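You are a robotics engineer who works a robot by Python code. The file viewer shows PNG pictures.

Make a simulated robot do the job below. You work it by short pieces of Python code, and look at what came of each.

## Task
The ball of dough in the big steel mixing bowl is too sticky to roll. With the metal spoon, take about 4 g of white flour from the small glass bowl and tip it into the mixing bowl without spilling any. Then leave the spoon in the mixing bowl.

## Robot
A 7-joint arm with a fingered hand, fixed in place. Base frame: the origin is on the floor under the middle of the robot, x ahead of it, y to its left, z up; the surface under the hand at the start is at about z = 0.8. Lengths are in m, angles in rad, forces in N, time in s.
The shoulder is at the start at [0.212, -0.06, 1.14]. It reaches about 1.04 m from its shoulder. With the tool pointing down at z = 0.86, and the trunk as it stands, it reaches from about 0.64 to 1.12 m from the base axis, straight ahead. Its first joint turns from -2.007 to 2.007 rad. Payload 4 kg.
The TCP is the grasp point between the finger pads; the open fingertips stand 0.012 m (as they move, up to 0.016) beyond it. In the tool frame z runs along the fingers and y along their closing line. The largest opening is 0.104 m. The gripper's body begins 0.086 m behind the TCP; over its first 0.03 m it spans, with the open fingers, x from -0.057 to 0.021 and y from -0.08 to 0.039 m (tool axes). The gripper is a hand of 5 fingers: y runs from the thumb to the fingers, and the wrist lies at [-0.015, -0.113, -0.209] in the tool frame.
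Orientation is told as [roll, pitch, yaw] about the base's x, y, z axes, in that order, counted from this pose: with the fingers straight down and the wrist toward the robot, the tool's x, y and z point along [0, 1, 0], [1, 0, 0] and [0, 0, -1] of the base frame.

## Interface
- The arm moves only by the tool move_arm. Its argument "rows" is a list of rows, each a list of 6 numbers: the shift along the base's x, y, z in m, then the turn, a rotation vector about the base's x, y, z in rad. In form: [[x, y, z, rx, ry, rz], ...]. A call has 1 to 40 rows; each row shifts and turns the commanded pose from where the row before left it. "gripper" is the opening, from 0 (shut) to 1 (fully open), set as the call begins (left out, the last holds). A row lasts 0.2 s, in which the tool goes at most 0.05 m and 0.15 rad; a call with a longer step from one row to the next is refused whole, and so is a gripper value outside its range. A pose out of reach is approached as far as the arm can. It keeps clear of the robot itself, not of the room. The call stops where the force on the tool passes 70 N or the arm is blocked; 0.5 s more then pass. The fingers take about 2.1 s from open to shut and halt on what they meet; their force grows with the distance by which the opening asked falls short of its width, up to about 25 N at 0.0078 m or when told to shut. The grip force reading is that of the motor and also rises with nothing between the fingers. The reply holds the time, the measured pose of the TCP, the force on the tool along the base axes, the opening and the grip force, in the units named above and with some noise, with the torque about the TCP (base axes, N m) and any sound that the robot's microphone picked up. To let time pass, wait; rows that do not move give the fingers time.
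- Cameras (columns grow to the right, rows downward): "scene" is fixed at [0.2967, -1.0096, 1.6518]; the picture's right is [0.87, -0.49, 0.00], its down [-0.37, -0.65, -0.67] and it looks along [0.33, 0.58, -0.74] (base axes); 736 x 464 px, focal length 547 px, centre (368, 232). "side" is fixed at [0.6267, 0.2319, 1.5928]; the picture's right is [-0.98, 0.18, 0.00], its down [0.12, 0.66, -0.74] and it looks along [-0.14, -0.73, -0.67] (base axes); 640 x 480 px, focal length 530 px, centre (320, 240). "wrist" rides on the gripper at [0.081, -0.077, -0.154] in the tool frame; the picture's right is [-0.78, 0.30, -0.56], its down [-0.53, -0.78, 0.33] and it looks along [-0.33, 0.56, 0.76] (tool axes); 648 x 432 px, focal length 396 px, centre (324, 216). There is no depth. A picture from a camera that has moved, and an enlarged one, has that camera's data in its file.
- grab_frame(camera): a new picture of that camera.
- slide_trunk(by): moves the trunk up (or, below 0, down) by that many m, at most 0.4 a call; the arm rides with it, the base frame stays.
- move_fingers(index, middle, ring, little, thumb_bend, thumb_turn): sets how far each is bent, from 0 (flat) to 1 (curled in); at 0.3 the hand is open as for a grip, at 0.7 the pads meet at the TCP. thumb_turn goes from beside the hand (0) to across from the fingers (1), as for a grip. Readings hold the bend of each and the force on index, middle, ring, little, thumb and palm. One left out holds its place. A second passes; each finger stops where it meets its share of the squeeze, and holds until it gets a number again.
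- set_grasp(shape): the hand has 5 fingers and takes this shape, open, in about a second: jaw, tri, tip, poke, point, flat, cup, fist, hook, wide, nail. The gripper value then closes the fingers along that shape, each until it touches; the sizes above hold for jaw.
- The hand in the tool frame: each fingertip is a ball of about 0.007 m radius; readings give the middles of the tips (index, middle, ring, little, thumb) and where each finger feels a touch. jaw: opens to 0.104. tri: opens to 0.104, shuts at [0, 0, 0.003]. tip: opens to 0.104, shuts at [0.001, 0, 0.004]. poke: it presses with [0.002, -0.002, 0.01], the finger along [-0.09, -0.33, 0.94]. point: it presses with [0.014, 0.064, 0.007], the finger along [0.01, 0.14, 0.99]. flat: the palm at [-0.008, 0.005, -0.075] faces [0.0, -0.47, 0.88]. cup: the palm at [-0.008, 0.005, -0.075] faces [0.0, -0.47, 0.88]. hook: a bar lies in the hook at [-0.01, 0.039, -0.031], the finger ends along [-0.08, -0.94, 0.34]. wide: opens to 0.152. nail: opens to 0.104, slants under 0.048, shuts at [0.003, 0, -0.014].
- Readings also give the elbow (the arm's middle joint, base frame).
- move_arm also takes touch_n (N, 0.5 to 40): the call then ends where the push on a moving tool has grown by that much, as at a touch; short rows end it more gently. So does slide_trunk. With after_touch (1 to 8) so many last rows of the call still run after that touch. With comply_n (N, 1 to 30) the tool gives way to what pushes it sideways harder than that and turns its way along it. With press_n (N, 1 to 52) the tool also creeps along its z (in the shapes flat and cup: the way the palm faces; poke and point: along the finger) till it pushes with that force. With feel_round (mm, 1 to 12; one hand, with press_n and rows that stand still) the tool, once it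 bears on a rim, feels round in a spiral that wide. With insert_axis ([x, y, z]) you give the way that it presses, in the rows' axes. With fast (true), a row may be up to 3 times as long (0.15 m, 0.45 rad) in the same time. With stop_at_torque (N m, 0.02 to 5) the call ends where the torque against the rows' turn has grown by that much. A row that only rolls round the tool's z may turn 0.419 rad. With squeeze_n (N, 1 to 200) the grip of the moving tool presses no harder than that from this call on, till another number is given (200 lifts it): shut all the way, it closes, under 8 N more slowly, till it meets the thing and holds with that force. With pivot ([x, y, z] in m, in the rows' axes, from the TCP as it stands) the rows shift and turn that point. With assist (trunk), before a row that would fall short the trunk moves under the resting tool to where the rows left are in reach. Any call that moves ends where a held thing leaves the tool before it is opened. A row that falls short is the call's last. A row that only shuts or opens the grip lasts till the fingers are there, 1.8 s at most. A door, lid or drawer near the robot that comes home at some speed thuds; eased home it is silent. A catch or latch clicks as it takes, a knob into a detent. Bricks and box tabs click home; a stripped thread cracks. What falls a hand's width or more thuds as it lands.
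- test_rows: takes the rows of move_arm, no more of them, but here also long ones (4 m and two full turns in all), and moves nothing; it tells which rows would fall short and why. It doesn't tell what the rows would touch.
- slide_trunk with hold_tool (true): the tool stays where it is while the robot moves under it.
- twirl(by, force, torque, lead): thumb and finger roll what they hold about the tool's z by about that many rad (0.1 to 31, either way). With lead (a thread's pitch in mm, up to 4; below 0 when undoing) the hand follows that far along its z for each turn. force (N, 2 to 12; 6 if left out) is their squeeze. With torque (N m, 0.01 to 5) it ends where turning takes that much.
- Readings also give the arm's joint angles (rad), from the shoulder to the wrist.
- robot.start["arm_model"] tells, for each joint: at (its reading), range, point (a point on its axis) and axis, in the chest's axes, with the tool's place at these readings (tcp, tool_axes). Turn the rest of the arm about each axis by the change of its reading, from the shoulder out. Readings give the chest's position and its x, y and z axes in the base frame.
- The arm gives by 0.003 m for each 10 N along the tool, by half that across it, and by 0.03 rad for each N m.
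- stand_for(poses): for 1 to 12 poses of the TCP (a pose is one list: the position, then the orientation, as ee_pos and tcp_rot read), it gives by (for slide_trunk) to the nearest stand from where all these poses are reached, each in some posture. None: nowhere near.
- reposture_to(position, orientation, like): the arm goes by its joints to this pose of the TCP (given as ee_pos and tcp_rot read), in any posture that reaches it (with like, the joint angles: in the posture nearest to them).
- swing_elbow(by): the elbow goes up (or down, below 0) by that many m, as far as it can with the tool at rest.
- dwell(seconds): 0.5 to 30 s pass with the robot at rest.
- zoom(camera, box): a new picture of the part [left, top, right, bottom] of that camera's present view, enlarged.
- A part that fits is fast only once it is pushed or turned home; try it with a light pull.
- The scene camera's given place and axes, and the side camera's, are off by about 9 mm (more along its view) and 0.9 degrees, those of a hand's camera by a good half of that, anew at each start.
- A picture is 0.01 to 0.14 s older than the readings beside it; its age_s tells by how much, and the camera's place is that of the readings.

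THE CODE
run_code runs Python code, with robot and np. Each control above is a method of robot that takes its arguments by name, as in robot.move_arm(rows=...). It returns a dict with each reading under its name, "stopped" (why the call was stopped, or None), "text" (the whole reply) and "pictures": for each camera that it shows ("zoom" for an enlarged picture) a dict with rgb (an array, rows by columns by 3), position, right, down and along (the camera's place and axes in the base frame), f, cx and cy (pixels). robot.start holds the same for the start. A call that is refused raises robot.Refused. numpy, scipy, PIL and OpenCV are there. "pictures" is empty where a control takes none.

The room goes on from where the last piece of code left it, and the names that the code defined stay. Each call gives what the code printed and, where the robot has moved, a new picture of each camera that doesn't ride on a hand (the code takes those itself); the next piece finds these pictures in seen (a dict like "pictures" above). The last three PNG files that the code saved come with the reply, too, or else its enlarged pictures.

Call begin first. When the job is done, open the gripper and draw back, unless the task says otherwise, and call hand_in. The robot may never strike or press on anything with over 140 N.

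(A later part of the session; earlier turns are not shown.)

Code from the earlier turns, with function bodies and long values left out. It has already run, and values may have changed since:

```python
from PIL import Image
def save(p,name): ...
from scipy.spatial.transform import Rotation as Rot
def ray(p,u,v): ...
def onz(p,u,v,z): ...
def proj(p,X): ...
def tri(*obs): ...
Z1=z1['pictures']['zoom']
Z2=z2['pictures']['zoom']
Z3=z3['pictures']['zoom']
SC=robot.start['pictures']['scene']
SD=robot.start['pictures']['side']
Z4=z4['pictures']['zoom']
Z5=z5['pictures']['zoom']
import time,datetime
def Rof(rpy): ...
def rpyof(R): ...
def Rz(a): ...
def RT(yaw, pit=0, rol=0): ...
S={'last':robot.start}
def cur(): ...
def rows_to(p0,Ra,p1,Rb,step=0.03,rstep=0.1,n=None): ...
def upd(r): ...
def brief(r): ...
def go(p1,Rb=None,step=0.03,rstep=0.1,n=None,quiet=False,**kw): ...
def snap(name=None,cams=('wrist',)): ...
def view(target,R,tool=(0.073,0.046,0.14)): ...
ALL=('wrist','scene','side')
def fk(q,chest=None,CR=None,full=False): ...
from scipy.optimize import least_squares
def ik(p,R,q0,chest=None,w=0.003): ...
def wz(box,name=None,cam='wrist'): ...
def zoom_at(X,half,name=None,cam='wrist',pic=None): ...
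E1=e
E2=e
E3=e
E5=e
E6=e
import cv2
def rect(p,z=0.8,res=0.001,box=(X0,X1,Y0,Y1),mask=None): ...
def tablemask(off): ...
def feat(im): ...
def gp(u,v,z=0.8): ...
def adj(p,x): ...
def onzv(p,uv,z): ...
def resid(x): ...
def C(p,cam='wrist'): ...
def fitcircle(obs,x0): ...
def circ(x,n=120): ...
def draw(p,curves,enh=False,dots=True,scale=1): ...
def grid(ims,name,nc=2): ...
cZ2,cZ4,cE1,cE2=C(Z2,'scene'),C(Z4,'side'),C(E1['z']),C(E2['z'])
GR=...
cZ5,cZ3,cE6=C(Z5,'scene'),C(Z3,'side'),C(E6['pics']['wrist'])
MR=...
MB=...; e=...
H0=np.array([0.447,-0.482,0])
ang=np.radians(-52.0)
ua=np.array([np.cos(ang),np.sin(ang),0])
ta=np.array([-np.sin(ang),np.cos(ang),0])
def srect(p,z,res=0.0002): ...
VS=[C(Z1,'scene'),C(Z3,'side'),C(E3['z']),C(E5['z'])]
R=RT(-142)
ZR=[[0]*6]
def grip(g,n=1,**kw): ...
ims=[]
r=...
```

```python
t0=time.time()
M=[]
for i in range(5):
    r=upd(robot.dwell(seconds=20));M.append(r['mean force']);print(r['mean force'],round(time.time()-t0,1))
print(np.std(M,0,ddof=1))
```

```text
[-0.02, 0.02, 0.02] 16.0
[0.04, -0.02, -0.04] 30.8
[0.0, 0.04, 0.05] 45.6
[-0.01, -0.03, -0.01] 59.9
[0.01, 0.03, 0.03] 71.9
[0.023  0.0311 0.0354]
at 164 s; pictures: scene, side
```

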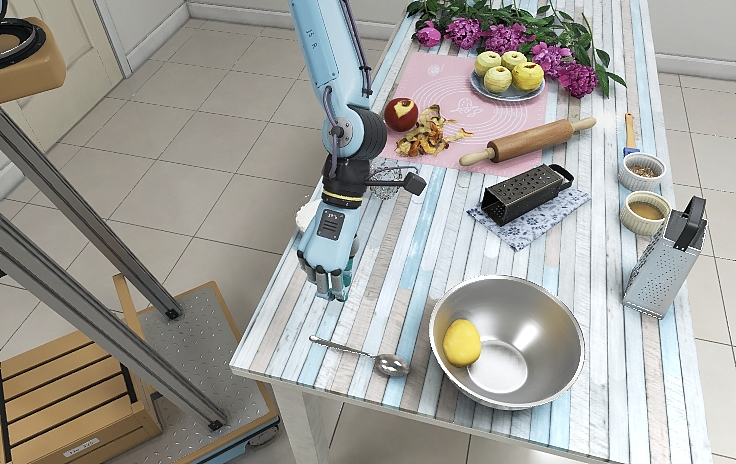

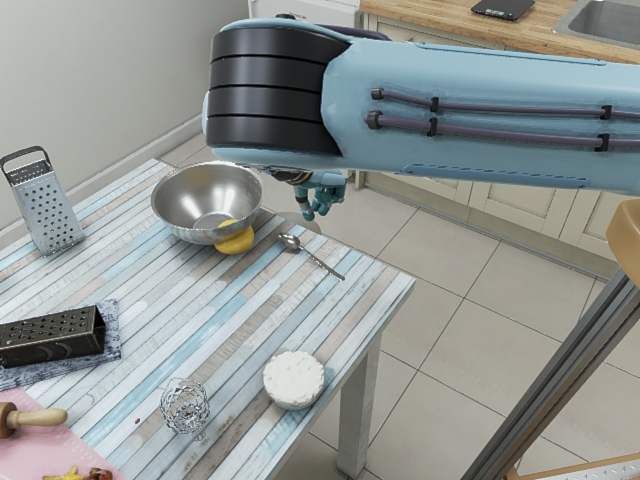

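```python
def settle(p,R,it=2,**kw):
    for k in range(it):
        ps=[];Rs=[]
        for j in range(2):
            r=upd(robot.dwell(seconds=0.5));ps.append(r['ee_pos']);Rs.append(r['tcp_rot'])
        pm=np.mean(ps,0);Rm=Rof(Rs[-1]);dp=np.array(p)-pm;rv=Rot.from_matrix(R@Rm.T).as_rotvec()
        if np.linalg.norm(dp)<0.0009 and np.linalg.norm(rv)<0.006: break
        upd(robot.move_arm(rows=[list(map(float,np.r_[dp,rv]))],**kw))
    print('settled',cur()[0]-np.array(p),Rot.from_matrix(R@cur()[1].T).as_rotvec())
RG=RT(-142.7);PG=H0+0.078*ua-0.0008*ta
grip(0.28,2)
go(PG+[0,0,0.87],RG);go(PG+[0,0,0.83],RG,step=0.012);settle(PG+[0,0,0.83],RG)
e=snap(None,ALL)
w=C(e['pics']['wrist']);print(S['last']['fingertips'])
zw=C(zoom_at(cur()[0]+0.02*ua,160));zs=C(zoom_at(cur()[0],62,cam='scene'),'scene')
prof=np.array([[0.003,0.8012],[0.01,0.8012],[0.03,0.802],[0.05,0.8048],[0.07,0.8084],[0.09,0.8124],[0.11,0.8154],[0.12,0.816],[0.129,0.8135],[0.16,0.812],[0.19,0.813]])
ss=np.arange(0.005,0.191,0.005);cl=H0+np.outer(ss,ua)+np.outer(0.0004-0.014*ss,ta)+np.outer(np.interp(ss,prof[:,0],prof[:,1]),[0,0,1])
tips=cur()[0]+np.array(S['last']['fingertips'])@cur()[1].T
grid([draw(zw,[cl,tips]),draw(zs,[cl,tips])],'a1.png')
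```

```text
{'stopped': None, 'time': 167.2, 'ee_pos': [0.4927, -0.5439, 0.8716], 'tcp_rot': [-0.001, -0.002, -2.486], 'contact_force': [0.0, 0.2, 0.6], 'wrist_torque': [0.02, -0.02, -0.01], 'grip_width': 0.0282, 'grasp_force': 0.1, 'finger forces': [0.0, 0.1, 0.1, 0.1, 0.0, 0.0], 'joint angles': [0.187, 1.567, -0.881, 1.567, 0.675, 0.552, 1.435]}
{'stopped': None, 'time': 169.4, 'ee_pos': [0.4942, -0.5432, 0.8302], 'tcp_rot': [-0.005, 0.004, -2.494], 'contact_force': [-0.5, -0.3, -0.5], 'wrist_torque': [0.03, 0.0, 0.0], 'grip_width': 0.0282, 'grasp_force': 0.0, 'finger forces': [0.1, 0.0, 0.0, 0.0, 0.0, 0.0], 'joint angles': [0.209, 1.648, -0.864, 1.482, 0.688, 0.562, 1.48]}
settled [-0.0004  0.0003  0.0002] [ 0.0024 -0.0032 -0.0016]
[[0.0079, 0.022, 0.0045], [-0.0086, 0.0216, 0.0038], [-0.0251, -0.0067, -0.0552], [-0.0359, -0.0088, -0.0618], [0.0001, -0.0228, 0.0032]]
at 172 s; pictures: scene, side, a1.png
```

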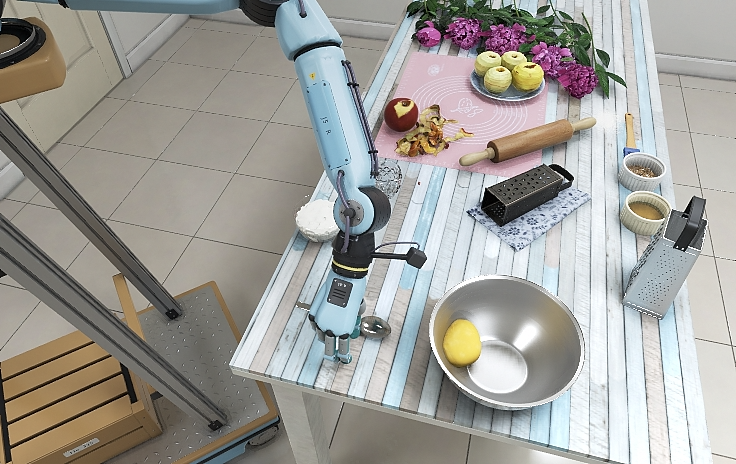

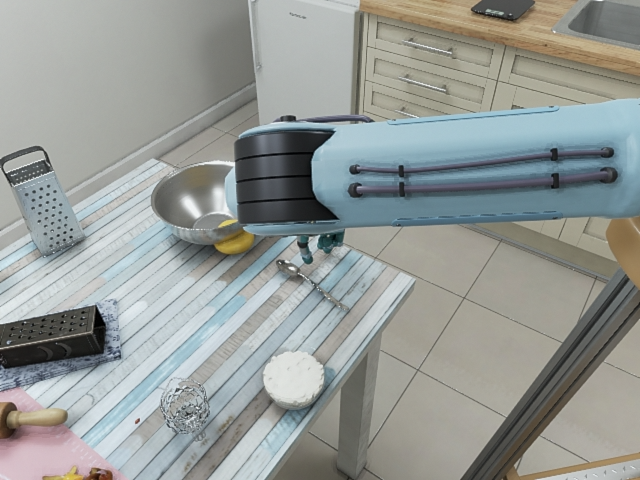

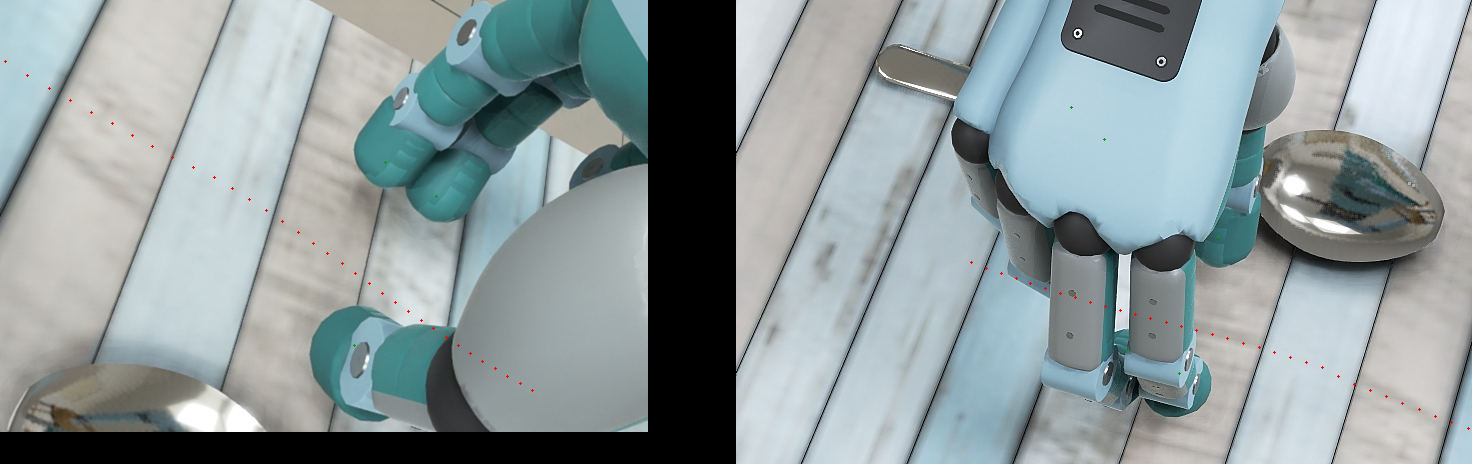

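```python
go(PG+[0,0,0.95],RG)
SP1=np.array([0.505,-0.58,0.805])+np.array([0.02,0.08,0])
go(view(SP1,RG,(0.05,0.046,0.145)),RG);upd(robot.dwell(seconds=1.0))
e=snap(None,ALL);E7=e;e['z']=zoom_at(SP1,150)
def diff(a,b): 
    return np.clip(np.abs(np.asarray(a['rgb']).astype(int)-np.asarray(b['rgb']).astype(int))*3,0,255).astype(np.uint8)
grid([diff(e['pics']['scene'],SC),diff(e['pics']['side'],SD),np.asarray(e['pics']['wrist']['rgb']),np.asarray(e['z']['rgb'])],'a1.png')
```

```text
{'stopped': None, 'time': 173.8, 'ee_pos': [0.4912, -0.5431, 0.9521], 'tcp_rot': [0.002, 0.007, -2.493], 'contact_force': [-0.5, 0.4, -0.1], 'wrist_torque': [0.01, -0.03, 0.01], 'grip_width': 0.0282, 'grasp_force': 0.0, 'finger forces': [0.1, 0.0, 0.1, 0.0, 0.1, 0.0], 'joint angles': [0.161, 1.414, -0.925, 1.684, 0.628, 0.574, 1.374]}
{'stopped': None, 'time': 175.3, 'ee_pos': [0.5334, -0.4316, 0.9494], 'tcp_rot': [0.003, 0.005, -2.493], 'contact_force': [0.5, 0.1, -0.1], 'wrist_torque': [0.0, 0.02, -0.02], 'grip_width': 0.0279, 'grasp_force': 0.1, 'finger forces': [0.0, 0.0, 0.0, 0.0, 0.0, 0.1], 'joint angles': [-0.084, 1.389, -0.908, 1.812, 0.653, 0.613, 1.51]}
at 176 s; pictures: scene, side, a1.png
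```

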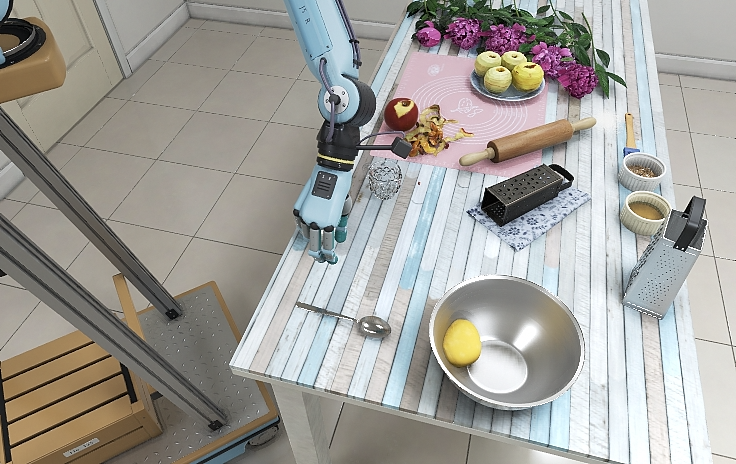

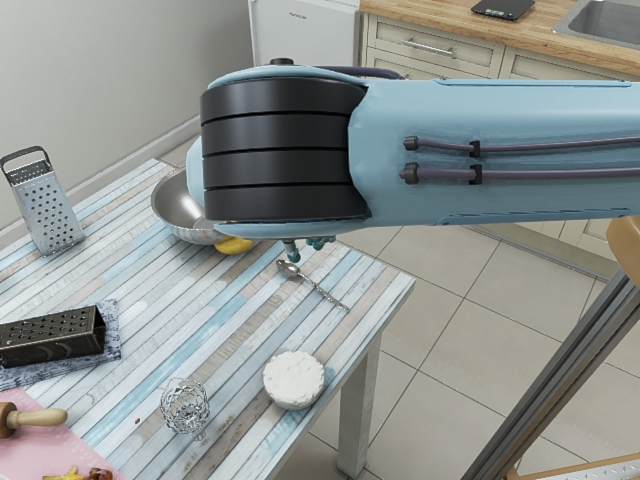

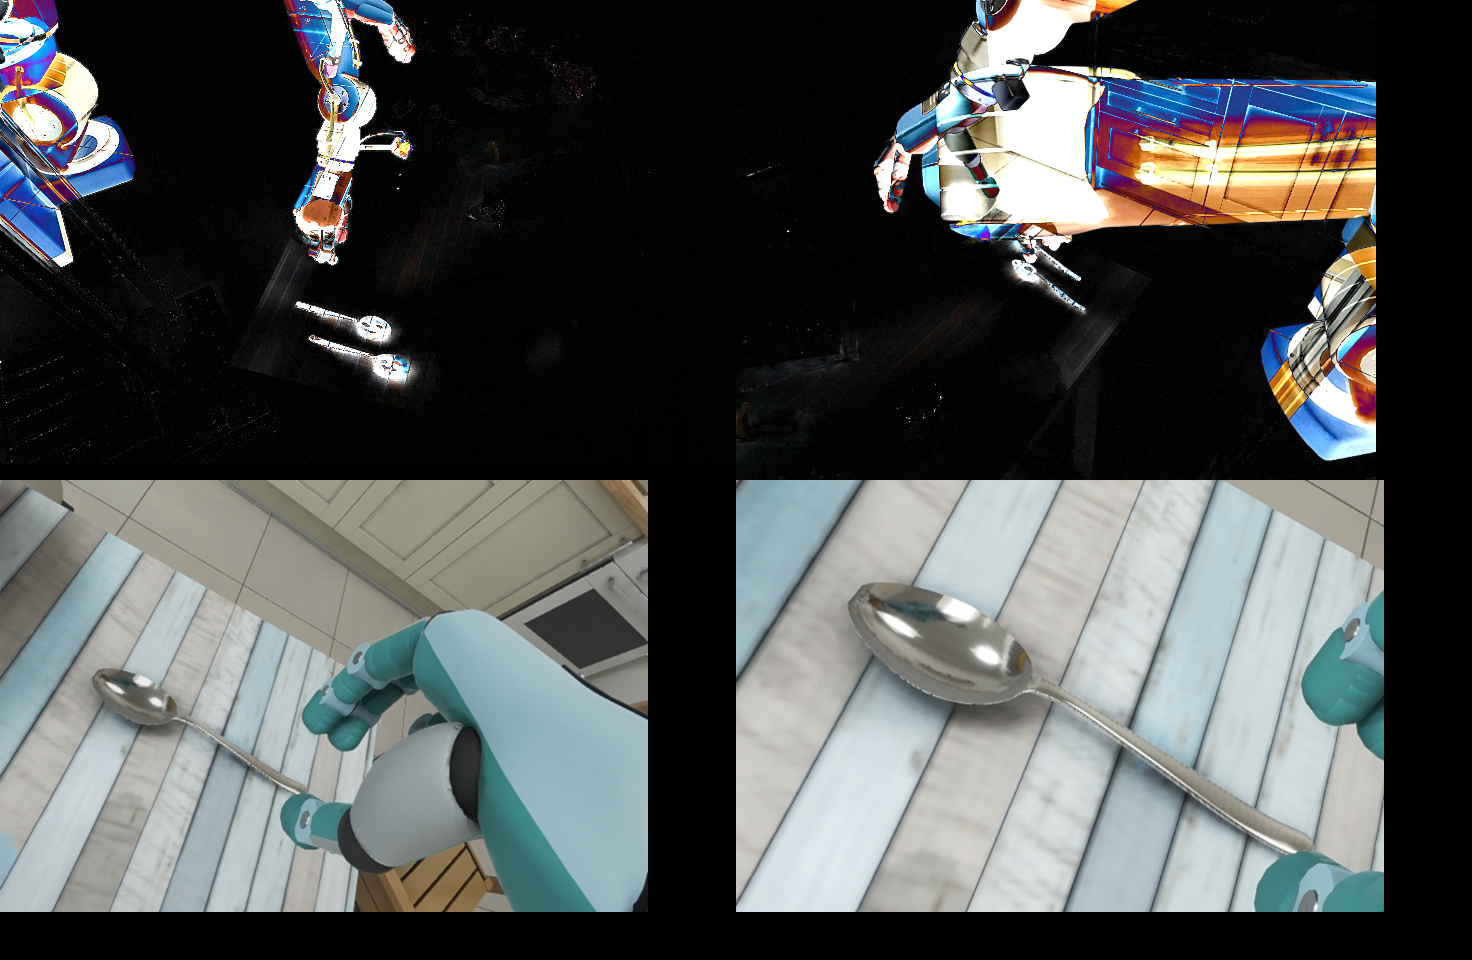

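```python
Z6=wz([275,265,425,360],cam='scene');Z7=wz([255,235,375,325],cam='side')
a=onz(C(SC,'scene'),296.5,304,0.801);b=onz(C(SC,'scene'),390.5,330.5,0.813);print(a,b,np.linalg.norm(b-a))
H0=np.r_[a[:2],0];ang=np.arctan2(b[1]-a[1],b[0]-a[0]);ua=np.array([np.cos(ang),np.sin(ang),0]);ta=np.array([-np.sin(ang),np.cos(ang),0]);H0=H0-0.003*ua;print(np.degrees(ang))
VS=[C(Z6,'scene'),C(Z7,'side'),C(E7['z'])]
for p in VS:
    o=p['position']-(H0+0.1*ua+[0,0,0.81]);print(o@ua/o[2],o@ta/o[2])
grid([srect(p,0.81) for p in VS],'a1.png',1)
```

```text
[ 0.4577 -0.4042  0.801 ] [ 0.576  -0.5495  0.813 ] 0.18778131686888025
-50.84786014625645
0.31128997244509177 -0.5973380816923353
-0.621862629886517 0.6892844487247778
0.18653807557074883 0.3988312966162415
at 176 s; pictures: a1.png
```

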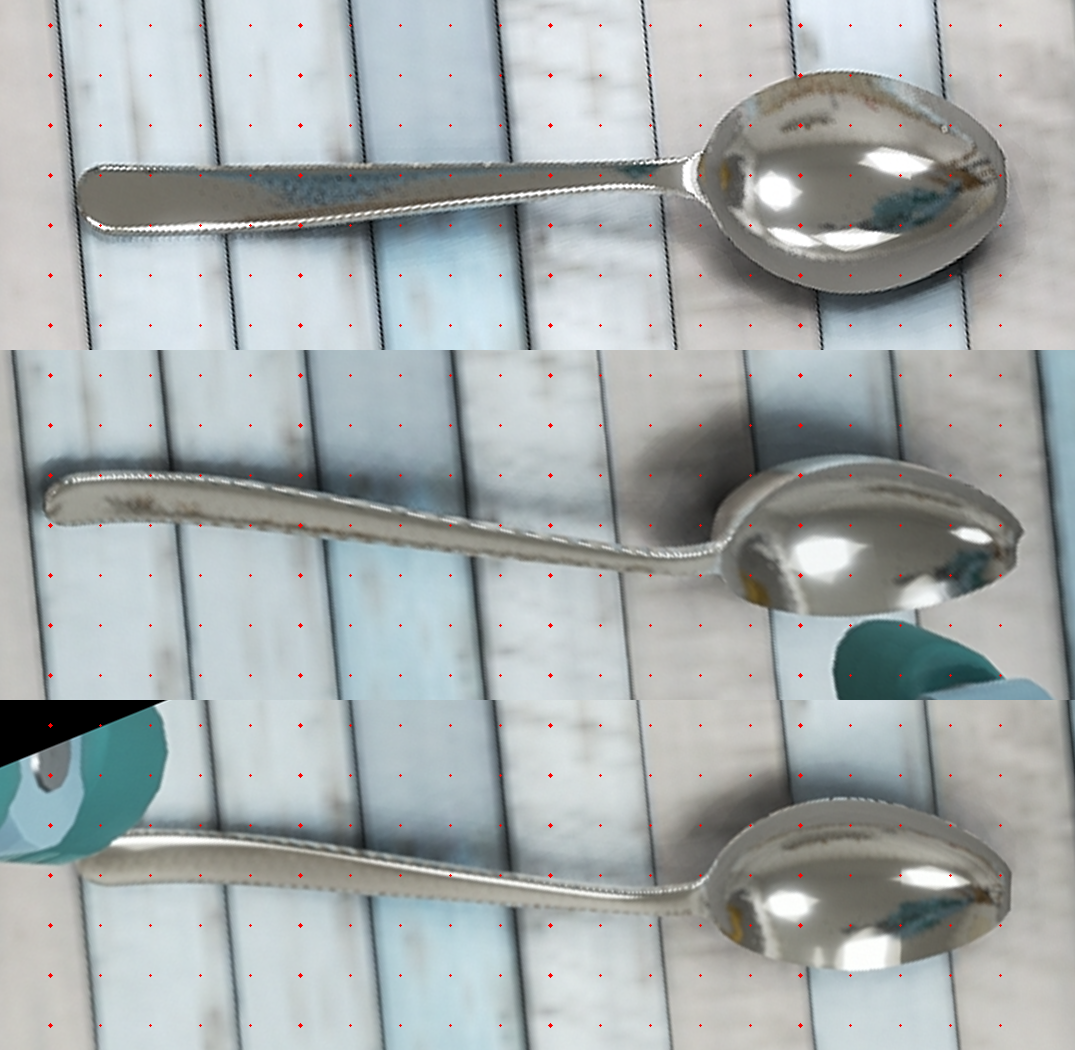

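```python
ims=[]
for i in range(4):
    upd(robot.dwell(seconds=0.7))
    z=wz([275,265,425,360],cam='scene');ims.append(srect(C(z,'scene'),0.81))
grid(ims,'a1.png',1)
```

```text
at 179 s; pictures: scene, side, a1.png
```

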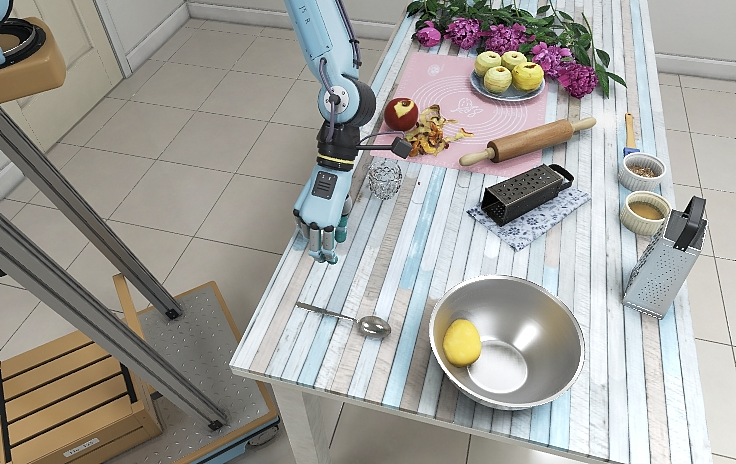

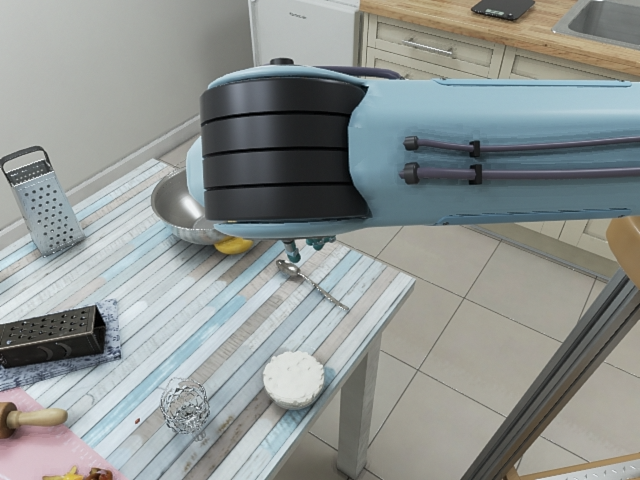

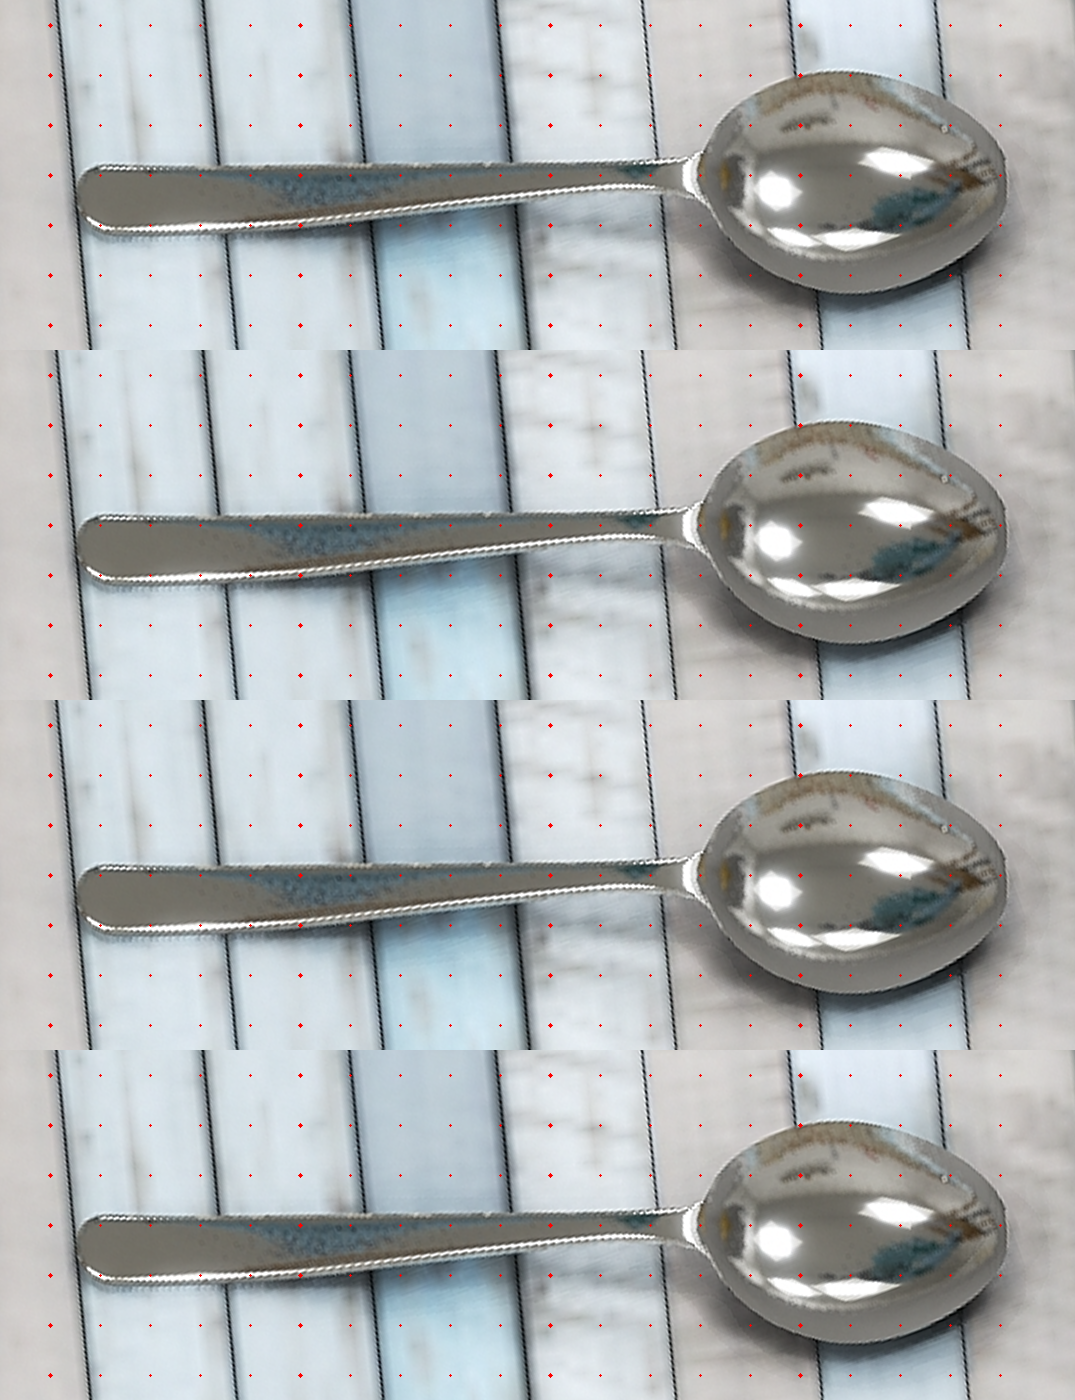

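```python
RG=RT(-142.3,0,4);PG=H0+0.081*ua-0.0021*ta
grip(0.22,2)
go(PG+[0,0,0.87],RG);go(PG+[0,0,0.828],RG,step=0.012);settle(PG+[0,0,0.828],RG)
e=snap(None,ALL)
zw=C(zoom_at(cur()[0]+0.02*ua,160));zs=C(zoom_at(cur()[0],62,cam='scene'),'scene')
cl=H0+np.outer(ss+0.002,ua)+np.outer(np.interp(ss,[0.02,0.08,0.12,0.16,0.19],[-0.0002,-0.0021,-0.0032,-0.0017,-0.002]),ta)+np.outer(np.interp(ss,prof[:,0],prof[:,1]),[0,0,1])
tips=cur()[0]+np.array(S['last']['fingertips'])@cur()[1].T
grid([draw(zw,[cl,tips]),draw(zs,[cl,tips])],'a1.png')
```

```text
{'stopped': None, 'time': 181.6, 'ee_pos': [0.5092, -0.4657, 0.8694], 'tcp_rot': [-0.008, 0.071, -2.485], 'contact_force': [0.1, -0.6, 0.1], 'wrist_torque': [0.0, -0.03, -0.03], 'grip_width': 0.0231, 'grasp_force': 0.1, 'finger forces': [0.0, 0.0, 0.0, 0.0, 0.1, 0.0], 'joint angles': [0.093, 1.482, -0.789, 1.724, 0.733, 0.48, 1.414]}
{'stopped': None, 'time': 182.9, 'ee_pos': [0.5029, -0.4669, 0.8269], 'tcp_rot': [0.0, 0.072, -2.485], 'contact_force': [0.2, -0.3, 0.3], 'wrist_torque': [0.01, -0.01, 0.02], 'grip_width': 0.0231, 'grasp_force': 0.1, 'finger forces': [0.1, 0.0, 0.0, 0.0, 0.0, 0.0], 'joint angles': [0.117, 1.559, -0.754, 1.665, 0.756, 0.445, 1.436]}
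settled [ 0.0011 -0.0003  0.0009] [ 0.0053 -0.002  -0.0054]
at 186 s; pictures: scene, side, a1.png
```

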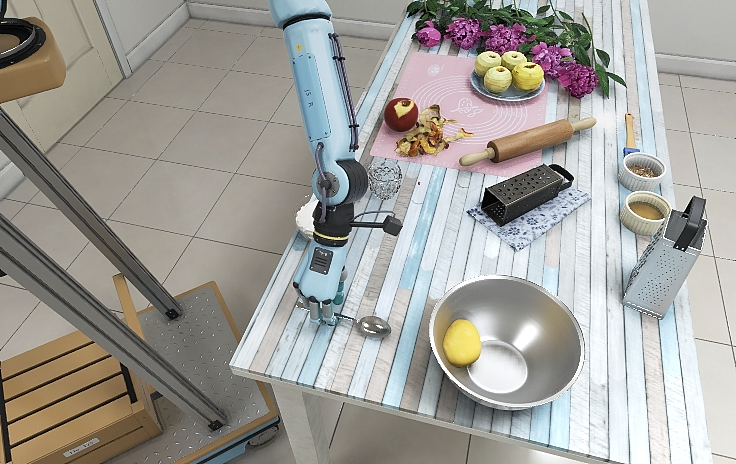

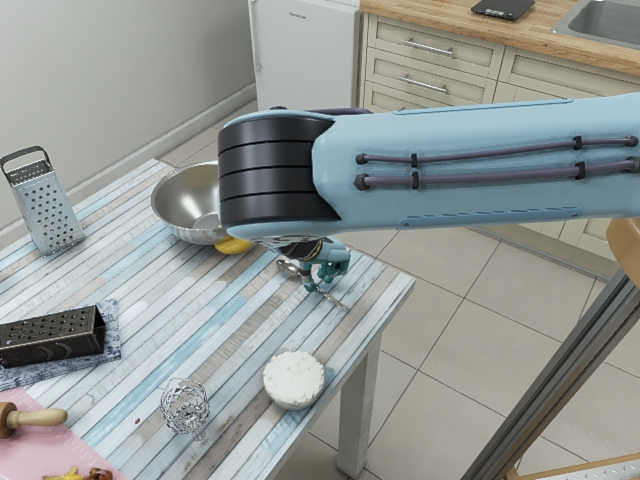

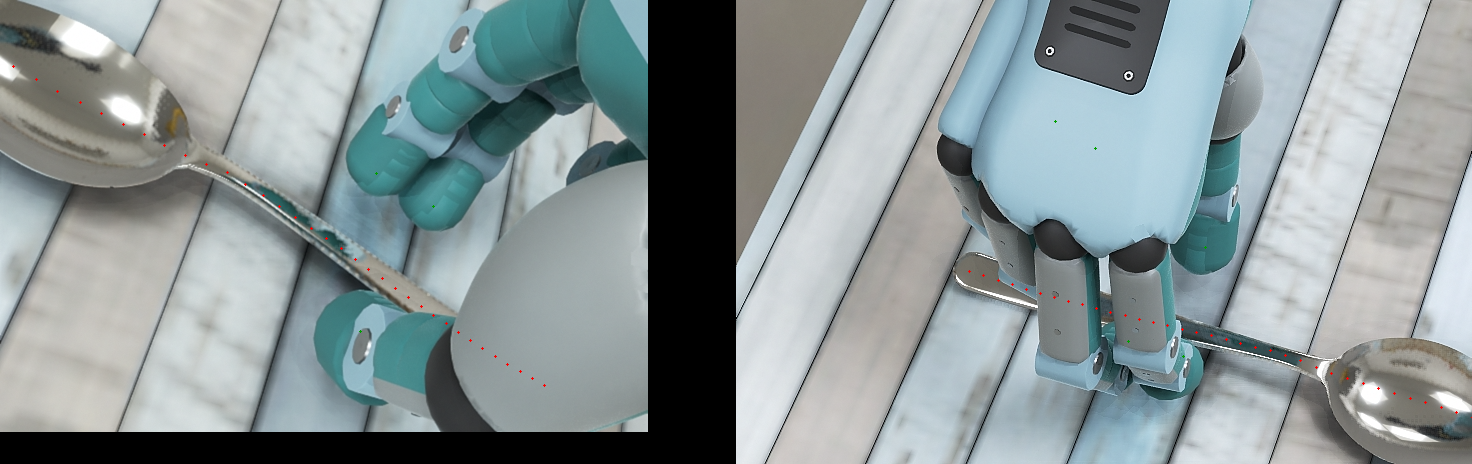

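```python
r=upd(robot.move_arm(rows=[[-0.0001,0,-0.003,0,0,0]]*4))
print(brief(r))
r=upd(robot.move_arm(rows=[[0,0,-0.0007,0,0,0]]*12,touch_n=2.5))
print(r['text']);print(cur()[0]-PG)
r=upd(robot.dwell(seconds=1));print(r['mean force'],r['ee_pos'],r['finger forces'])
e=snap(None,ALL);zw=C(zoom_at(cur()[0]+0.01*ua,110));zs=C(zoom_at(cur()[0],62,cam='side'),'side')
grid([np.asarray(zw['rgb']),np.asarray(zs['rgb'])],'a1.png')
```

```text
{'stopped': None, 'time': 187.3, 'ee_pos': [0.5031, -0.4652, 0.818], 'tcp_rot': [0.003, 0.063, -2.478], 'contact_force': [0.3, -0.1, -0.8], 'wrist_torque': [-0.02, -0.01, 0.02], 'grip_width': 0.0231, 'grasp_force': 0.1, 'finger forces': [0.1, 0.0, 0.0, 0.1, 0.0, 0.0], 'joint angles': [0.11, 1.583, -0.75, 1.651, 0.759, 0.436, 1.449]}
time: 189.7
ee_pos: [0.5031, -0.466, 0.813]
tcp_rot: [0.003, 0.063, -2.478]
contact_force: [-0.8, 0.2, 0.5]
wrist_torque: [0.0, 0.0, 0.0]
grip_width: 0.0231
grasp_force: 0.1
shape: tri
bend: [0.61, 0.62, 0.95, 0.96, 0.61, 1.0]
finger forces: [0.8, 0.1, 0.0, 0.0, 0.0, 0.0]
fingertips: [[0.0092, 0.0175, 0.0041], [-0.0087, 0.0186, 0.0044], [-0.0243, -0.0072, -0.0557], [-0.0373, -0.0084, -0.0616], [-0.0001, -0.0193, 0.0032]]
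touch: [[0.0063, 0.0193, 0.0116], -, -, -, -]
joint angles: [0.112, 1.592, -0.749, 1.644, 0.761, 0.436, 1.454]
elbow: [0.5951, -0.1335, 1.3076]
joints allow a turn about the tool's z of: [2.269, -6.283]
trunk travel left (down, up): [-0.88, 0.03]
chest position: [0.1769, 0.0004, 1.3459]
chest axes: [[1.0, 0.0, -0.0008], [0.0, 1.0, 0.0007], [0.0008, -0.0007, 1.0]]
stopped in row 9: the force on the tool changed by as much as was asked; the commanded pose now lies on the row's line, as far along as the tool got
[-0.0022  0.      0.813 ]
[0.28, 0.05, 0.48] [0.5044, -0.4645, 0.813] [0.3, 0.0, 0.1, 0.0, 0.1, 0.0]
at 191 s; pictures: scene, side, a1.png
```

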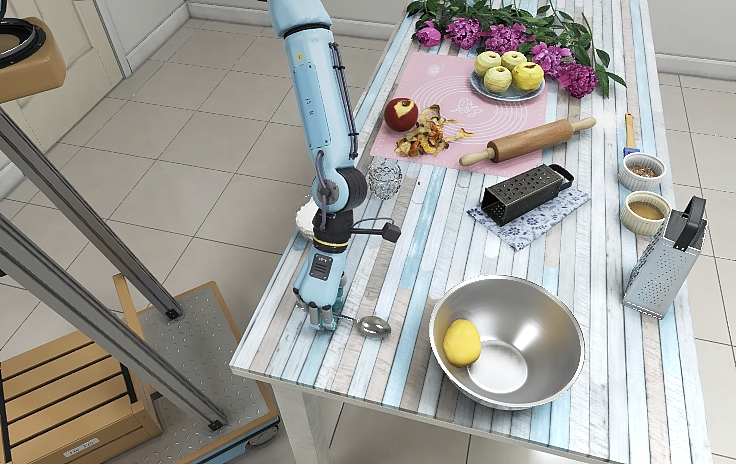

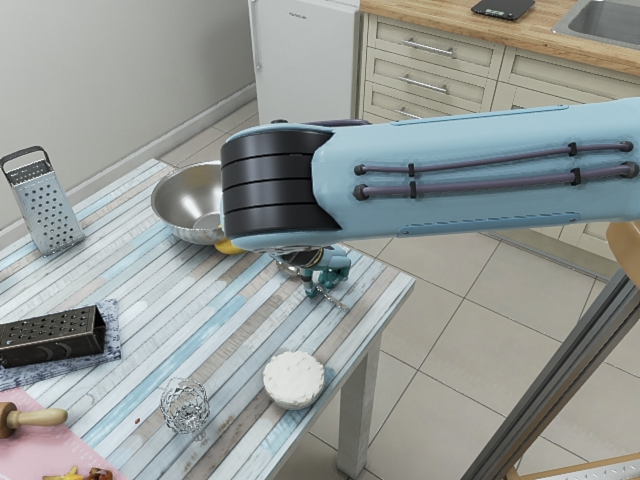

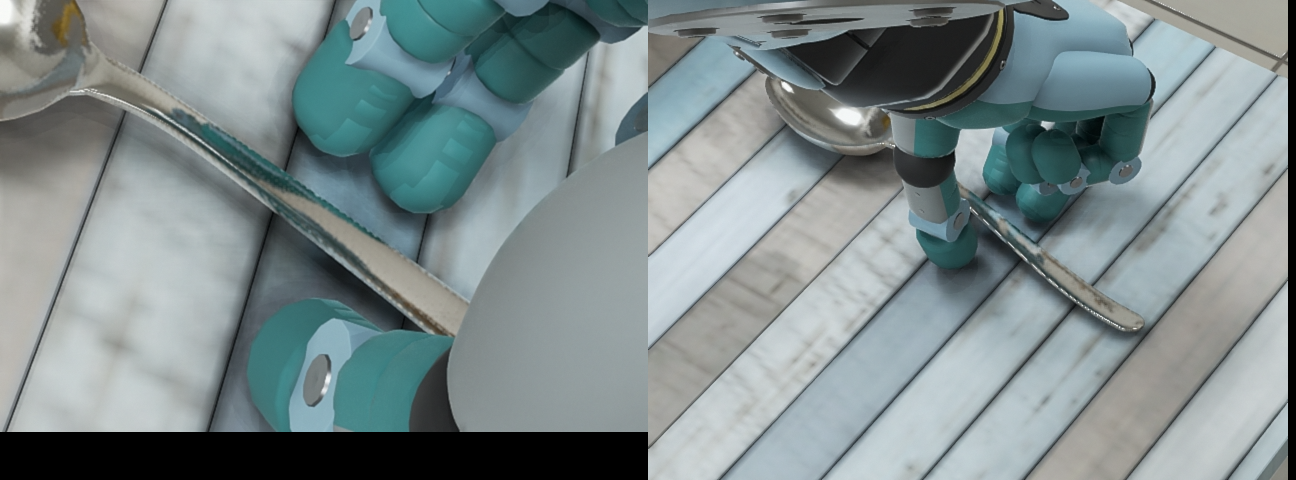

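```python
RG=RT(-142.3,0,0.5);PG=H0+0.082*ua-0.0021*ta
go(PG+[0,0,0.815],RG,n=3,quiet=True);settle(PG+[0,0,0.815],RG,it=1)
grip(0.15,2)
r=upd(robot.move_arm(rows=[[0,0,-0.0005,0,0,0]]*14,touch_n=2.5))
print(r['stopped'],cur()[0]-PG,r['finger forces'],r.get('touch'))
r=grip(0.0,5,squeeze_n=6);print(r['text'])
e=snap(None,ALL);zw=C(zoom_at(cur()[0]+0.04*ua,170));zs=C(zoom_at(cur()[0],62,cam='side'),'side');zc=C(zoom_at(cur()[0]+0.02*ua,62,cam='scene'),'scene')
grid([np.asarray(zw['rgb']),np.asarray(zs['rgb']),np.asarray(zc['rgb'])],'a1.png')
grid([srect(p,0.81) for p in (zc,zw)],'a2.png',1)
```

```text
settled [ 0.0005 -0.0003  0.    ] [ 0.0015 -0.0036 -0.0006]
stopped in row 8: the force on the tool changed by as much as was asked; the commanded pose now lies on the row's line, as far along as the tool got [-0.0011 -0.0017  0.8115] [0.1, 0.0, 0.0, 0.1, 0.8, 0.0] [None, None, None, None, [0.0037, -0.0188, 0.0114]]
time: 199.2
ee_pos: [0.5048, -0.4685, 0.8116]
tcp_rot: [-0.001, 0.005, -2.483]
contact_force: [1.0, 0.2, 1.0]
mean force: [0.07, -0.12, 1.09]
wrist_torque: [-0.01, -0.01, 0.01]
grip_width: 0.0
grasp_force: 0.8
shape: tri
bend: [0.7, 0.71, 0.96, 0.97, 0.7, 1.0]
finger forces: [1.6, 0.9, 0.0, 0.0, 0.9, 0.0]
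fingertips: [[0.0085, 0.0044, 0.0041], [-0.0088, 0.0052, 0.0038], [-0.0244, -0.0066, -0.0571], [-0.0358, -0.0095, -0.0634], [-0.0004, -0.0076, 0.0034]]
touch: [[0.0048, 0.0065, 0.0063], [-0.0111, 0.0023, 0.0102], -, -, [0.0017, -0.0053, 0.0046]]
joint angles: [0.063, 1.646, -0.806, 1.602, 0.738, 0.51, 1.529]
elbow: [0.5899, -0.1149, 1.2848]
joints allow a turn about the tool's z of: [2.094, -6.283]
trunk travel left (down, up): [-0.88, 0.03]
chest position: [0.1769, 0.0005, 1.3459]
chest axes: [[1.0, 0.0, -0.0008], [0.0, 1.0, 0.0006], [0.0008, -0.0006, 1.0]]
at 199 s; pictures: scene, side, a1.png, a2.png
```

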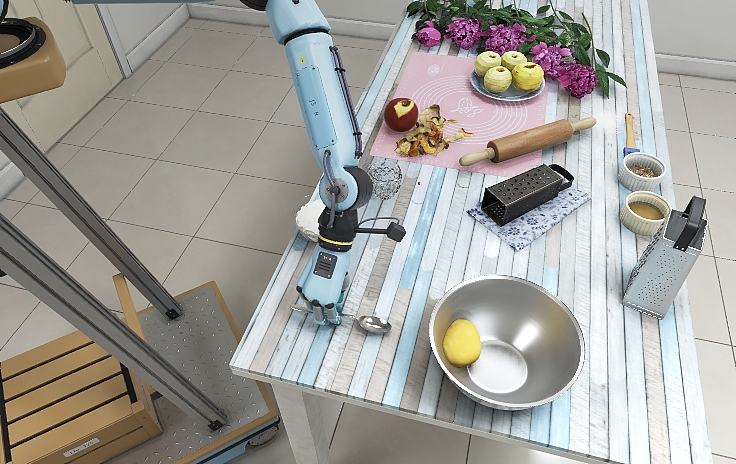

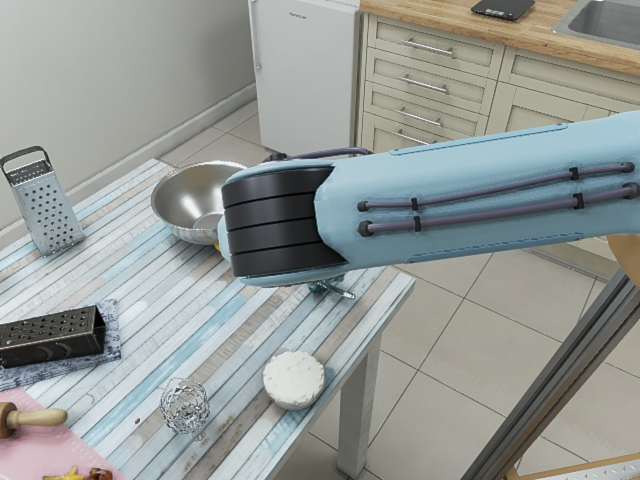

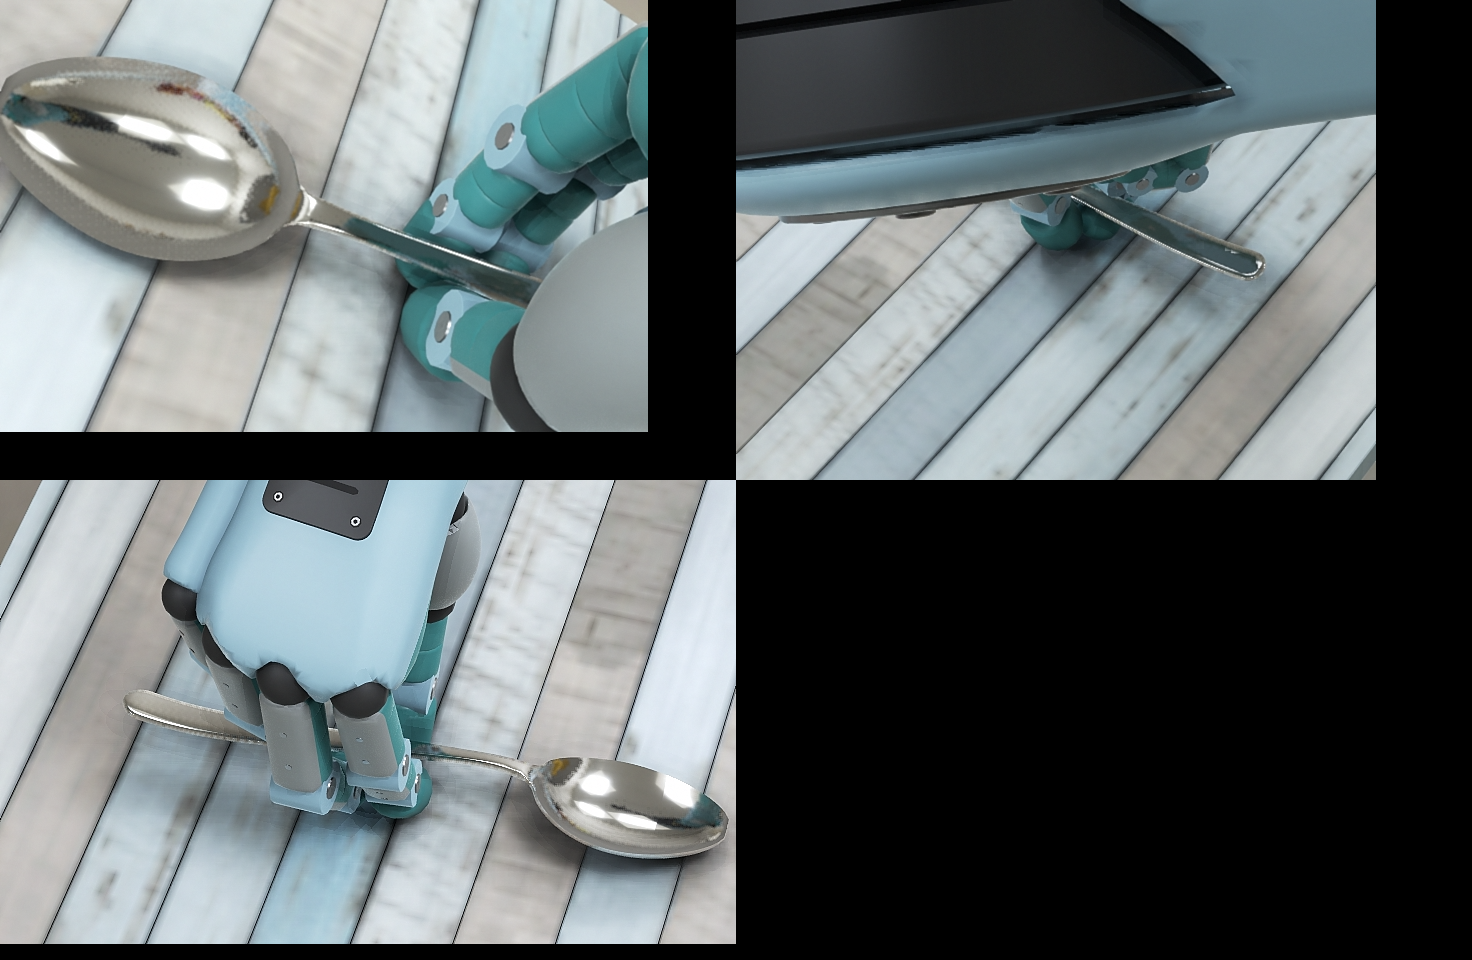

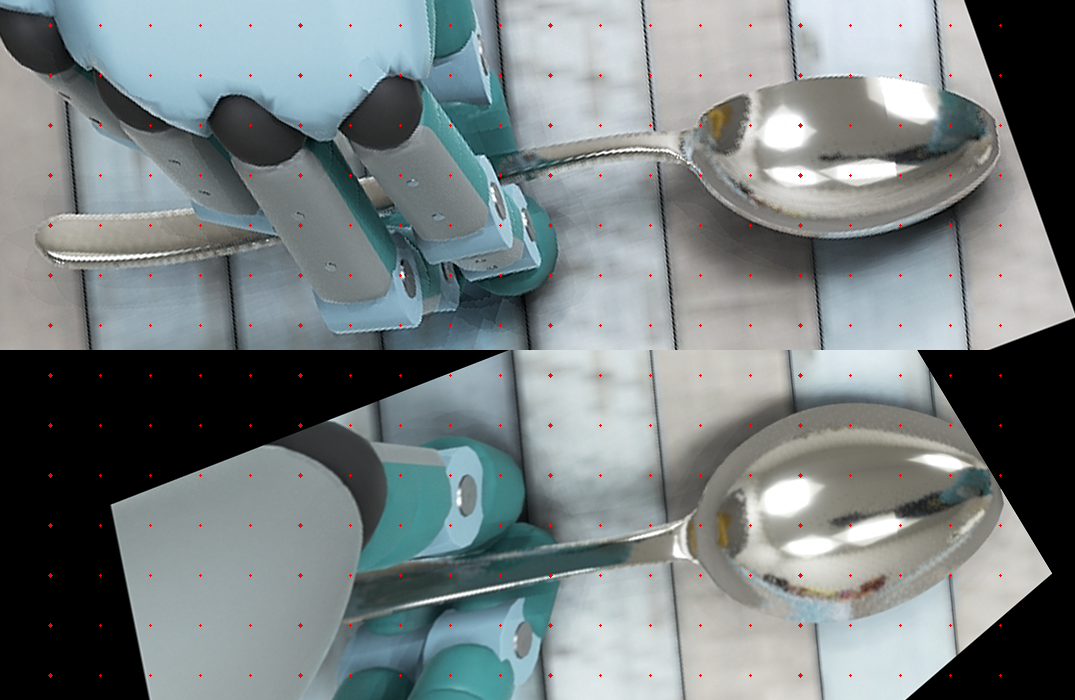

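```python
p0,Ra=cur()
def tool(X): return (Ra.T@(np.array(X)-p0))
for nm,a,b in (('idx DIP',(441,204),(414,312)),('idx PIP',(506,137),(407,291)),('thumb IP',(444,327),(431,214))):
    X,er=tri((zw,*a),(zc,*b));print(nm,tool(X),er)
X,er=tri((zw,301,207),(zc,528,291));print('neck',tool(X),er)
X,er=tri((zs,529,270),(zc,124,223));print('end',tool(X),er)
zz=C(zoom_at(cur()[0]+[0,0,0.01],70));save(zz,'a1.png')
```

```text
idx DIP [ 0.0162  0.0135 -0.0071] [0.0, 0.0]
idx PIP [ 0.0189  0.0218 -0.0322] [0.0006, 0.0006]
thumb IP [ 0.0083 -0.0169 -0.0137] [0.0001, 0.0001]
neck [ 0.046  -0.0062 -0.0068] [0.0008, 0.0008]
end [-0.0799  0.0187 -0.009 ] [0.0001, 0.0001]
at 199 s; pictures: a1.png
```

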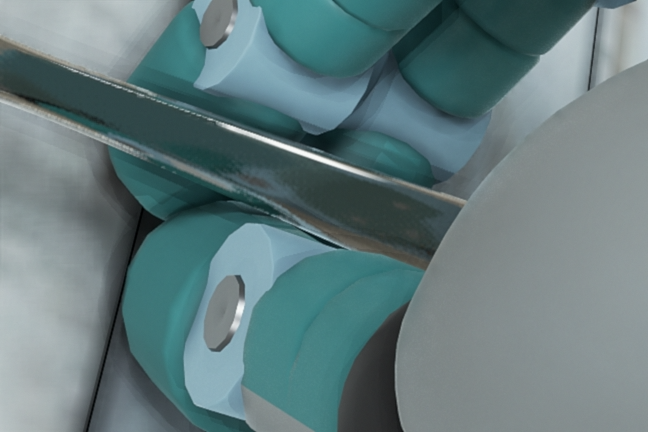

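```python
FT=[]
for g in (0.035,0.07,0.105,0.14,0.2,0.3):
    r=grip(g,2);print(g,r['grip_width'],r['finger forces'],r['stopped'],[l for l in r['text'].split('\n') if 'sound' in l or 'heard' in l])
    FT.append((r['bend'],r['fingertips']))
upd(robot.dwell(seconds=1))
p0,Ra=cur();go(p0+[0,0,0.03],step=0.008);go(view(H0+0.1*ua+[0,0,0.81],RG,(0.06,0.04,0.13)),RG);upd(robot.dwell(seconds=1))
e=snap(None,ALL);zw=C(zoom_at(H0+0.1*ua+[0,0,0.81],160));zc=C(wz([275,265,425,360],cam='scene'),'scene');zs=C(wz([255,235,375,325],cam='side'),'side')
grid([srect(p,0.81) for p in (zc,zs,zw)],'a2.png',1)
```

```text
0.035 0.0044 [0.3, 0.3, 0.1, 0.1, 0.2, 0.1] None []
0.07 0.0084 [0.1, 0.3, 0.1, 0.0, 0.3, 0.1] None []
0.105 0.0104 [0.0, 0.0, 0.0, 0.0, 1.1, 0.0] None []
0.14 0.0161 [0.0, 0.1, 0.0, 0.0, 0.3, 0.1] None []
0.2 0.0222 [0.1, 0.1, 0.0, 0.0, 0.2, 0.0] None []
0.3 0.032 [0.2, 0.1, 0.1, 0.0, 0.0, 0.0] None []
{'stopped': None, 'time': 206.5, 'ee_pos': [0.5054, -0.4692, 0.8417], 'tcp_rot': [-0.001, 0.005, -2.483], 'contact_force': [1.2, -0.1, -0.1], 'wrist_torque': [0.02, 0.03, 0.0], 'grip_width': 0.0322, 'grasp_force': 0.1, 'finger forces': [0.0, 0.1, 0.0, 0.1, 0.1, 0.1], 'joint angles': [0.054, 1.585, -0.819, 1.66, 0.724, 0.51, 1.497]}
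{'stopped': None, 'time': 208.1, 'ee_pos': [0.5114, -0.4077, 0.9416], 'tcp_rot': [-0.004, 0.013, -2.485], 'contact_force': [0.5, -0.2, 0.8], 'wrist_torque': [-0.01, -0.03, -0.03], 'grip_width': 0.0322, 'grasp_force': 0.0, 'finger forces': [0.0, 0.0, 0.0, 0.0, 0.0, 0.1], 'joint angles': [-0.108, 1.37, -0.866, 1.908, 0.689, 0.536, 1.473]}
at 209 s; pictures: scene, side, a2.png
```

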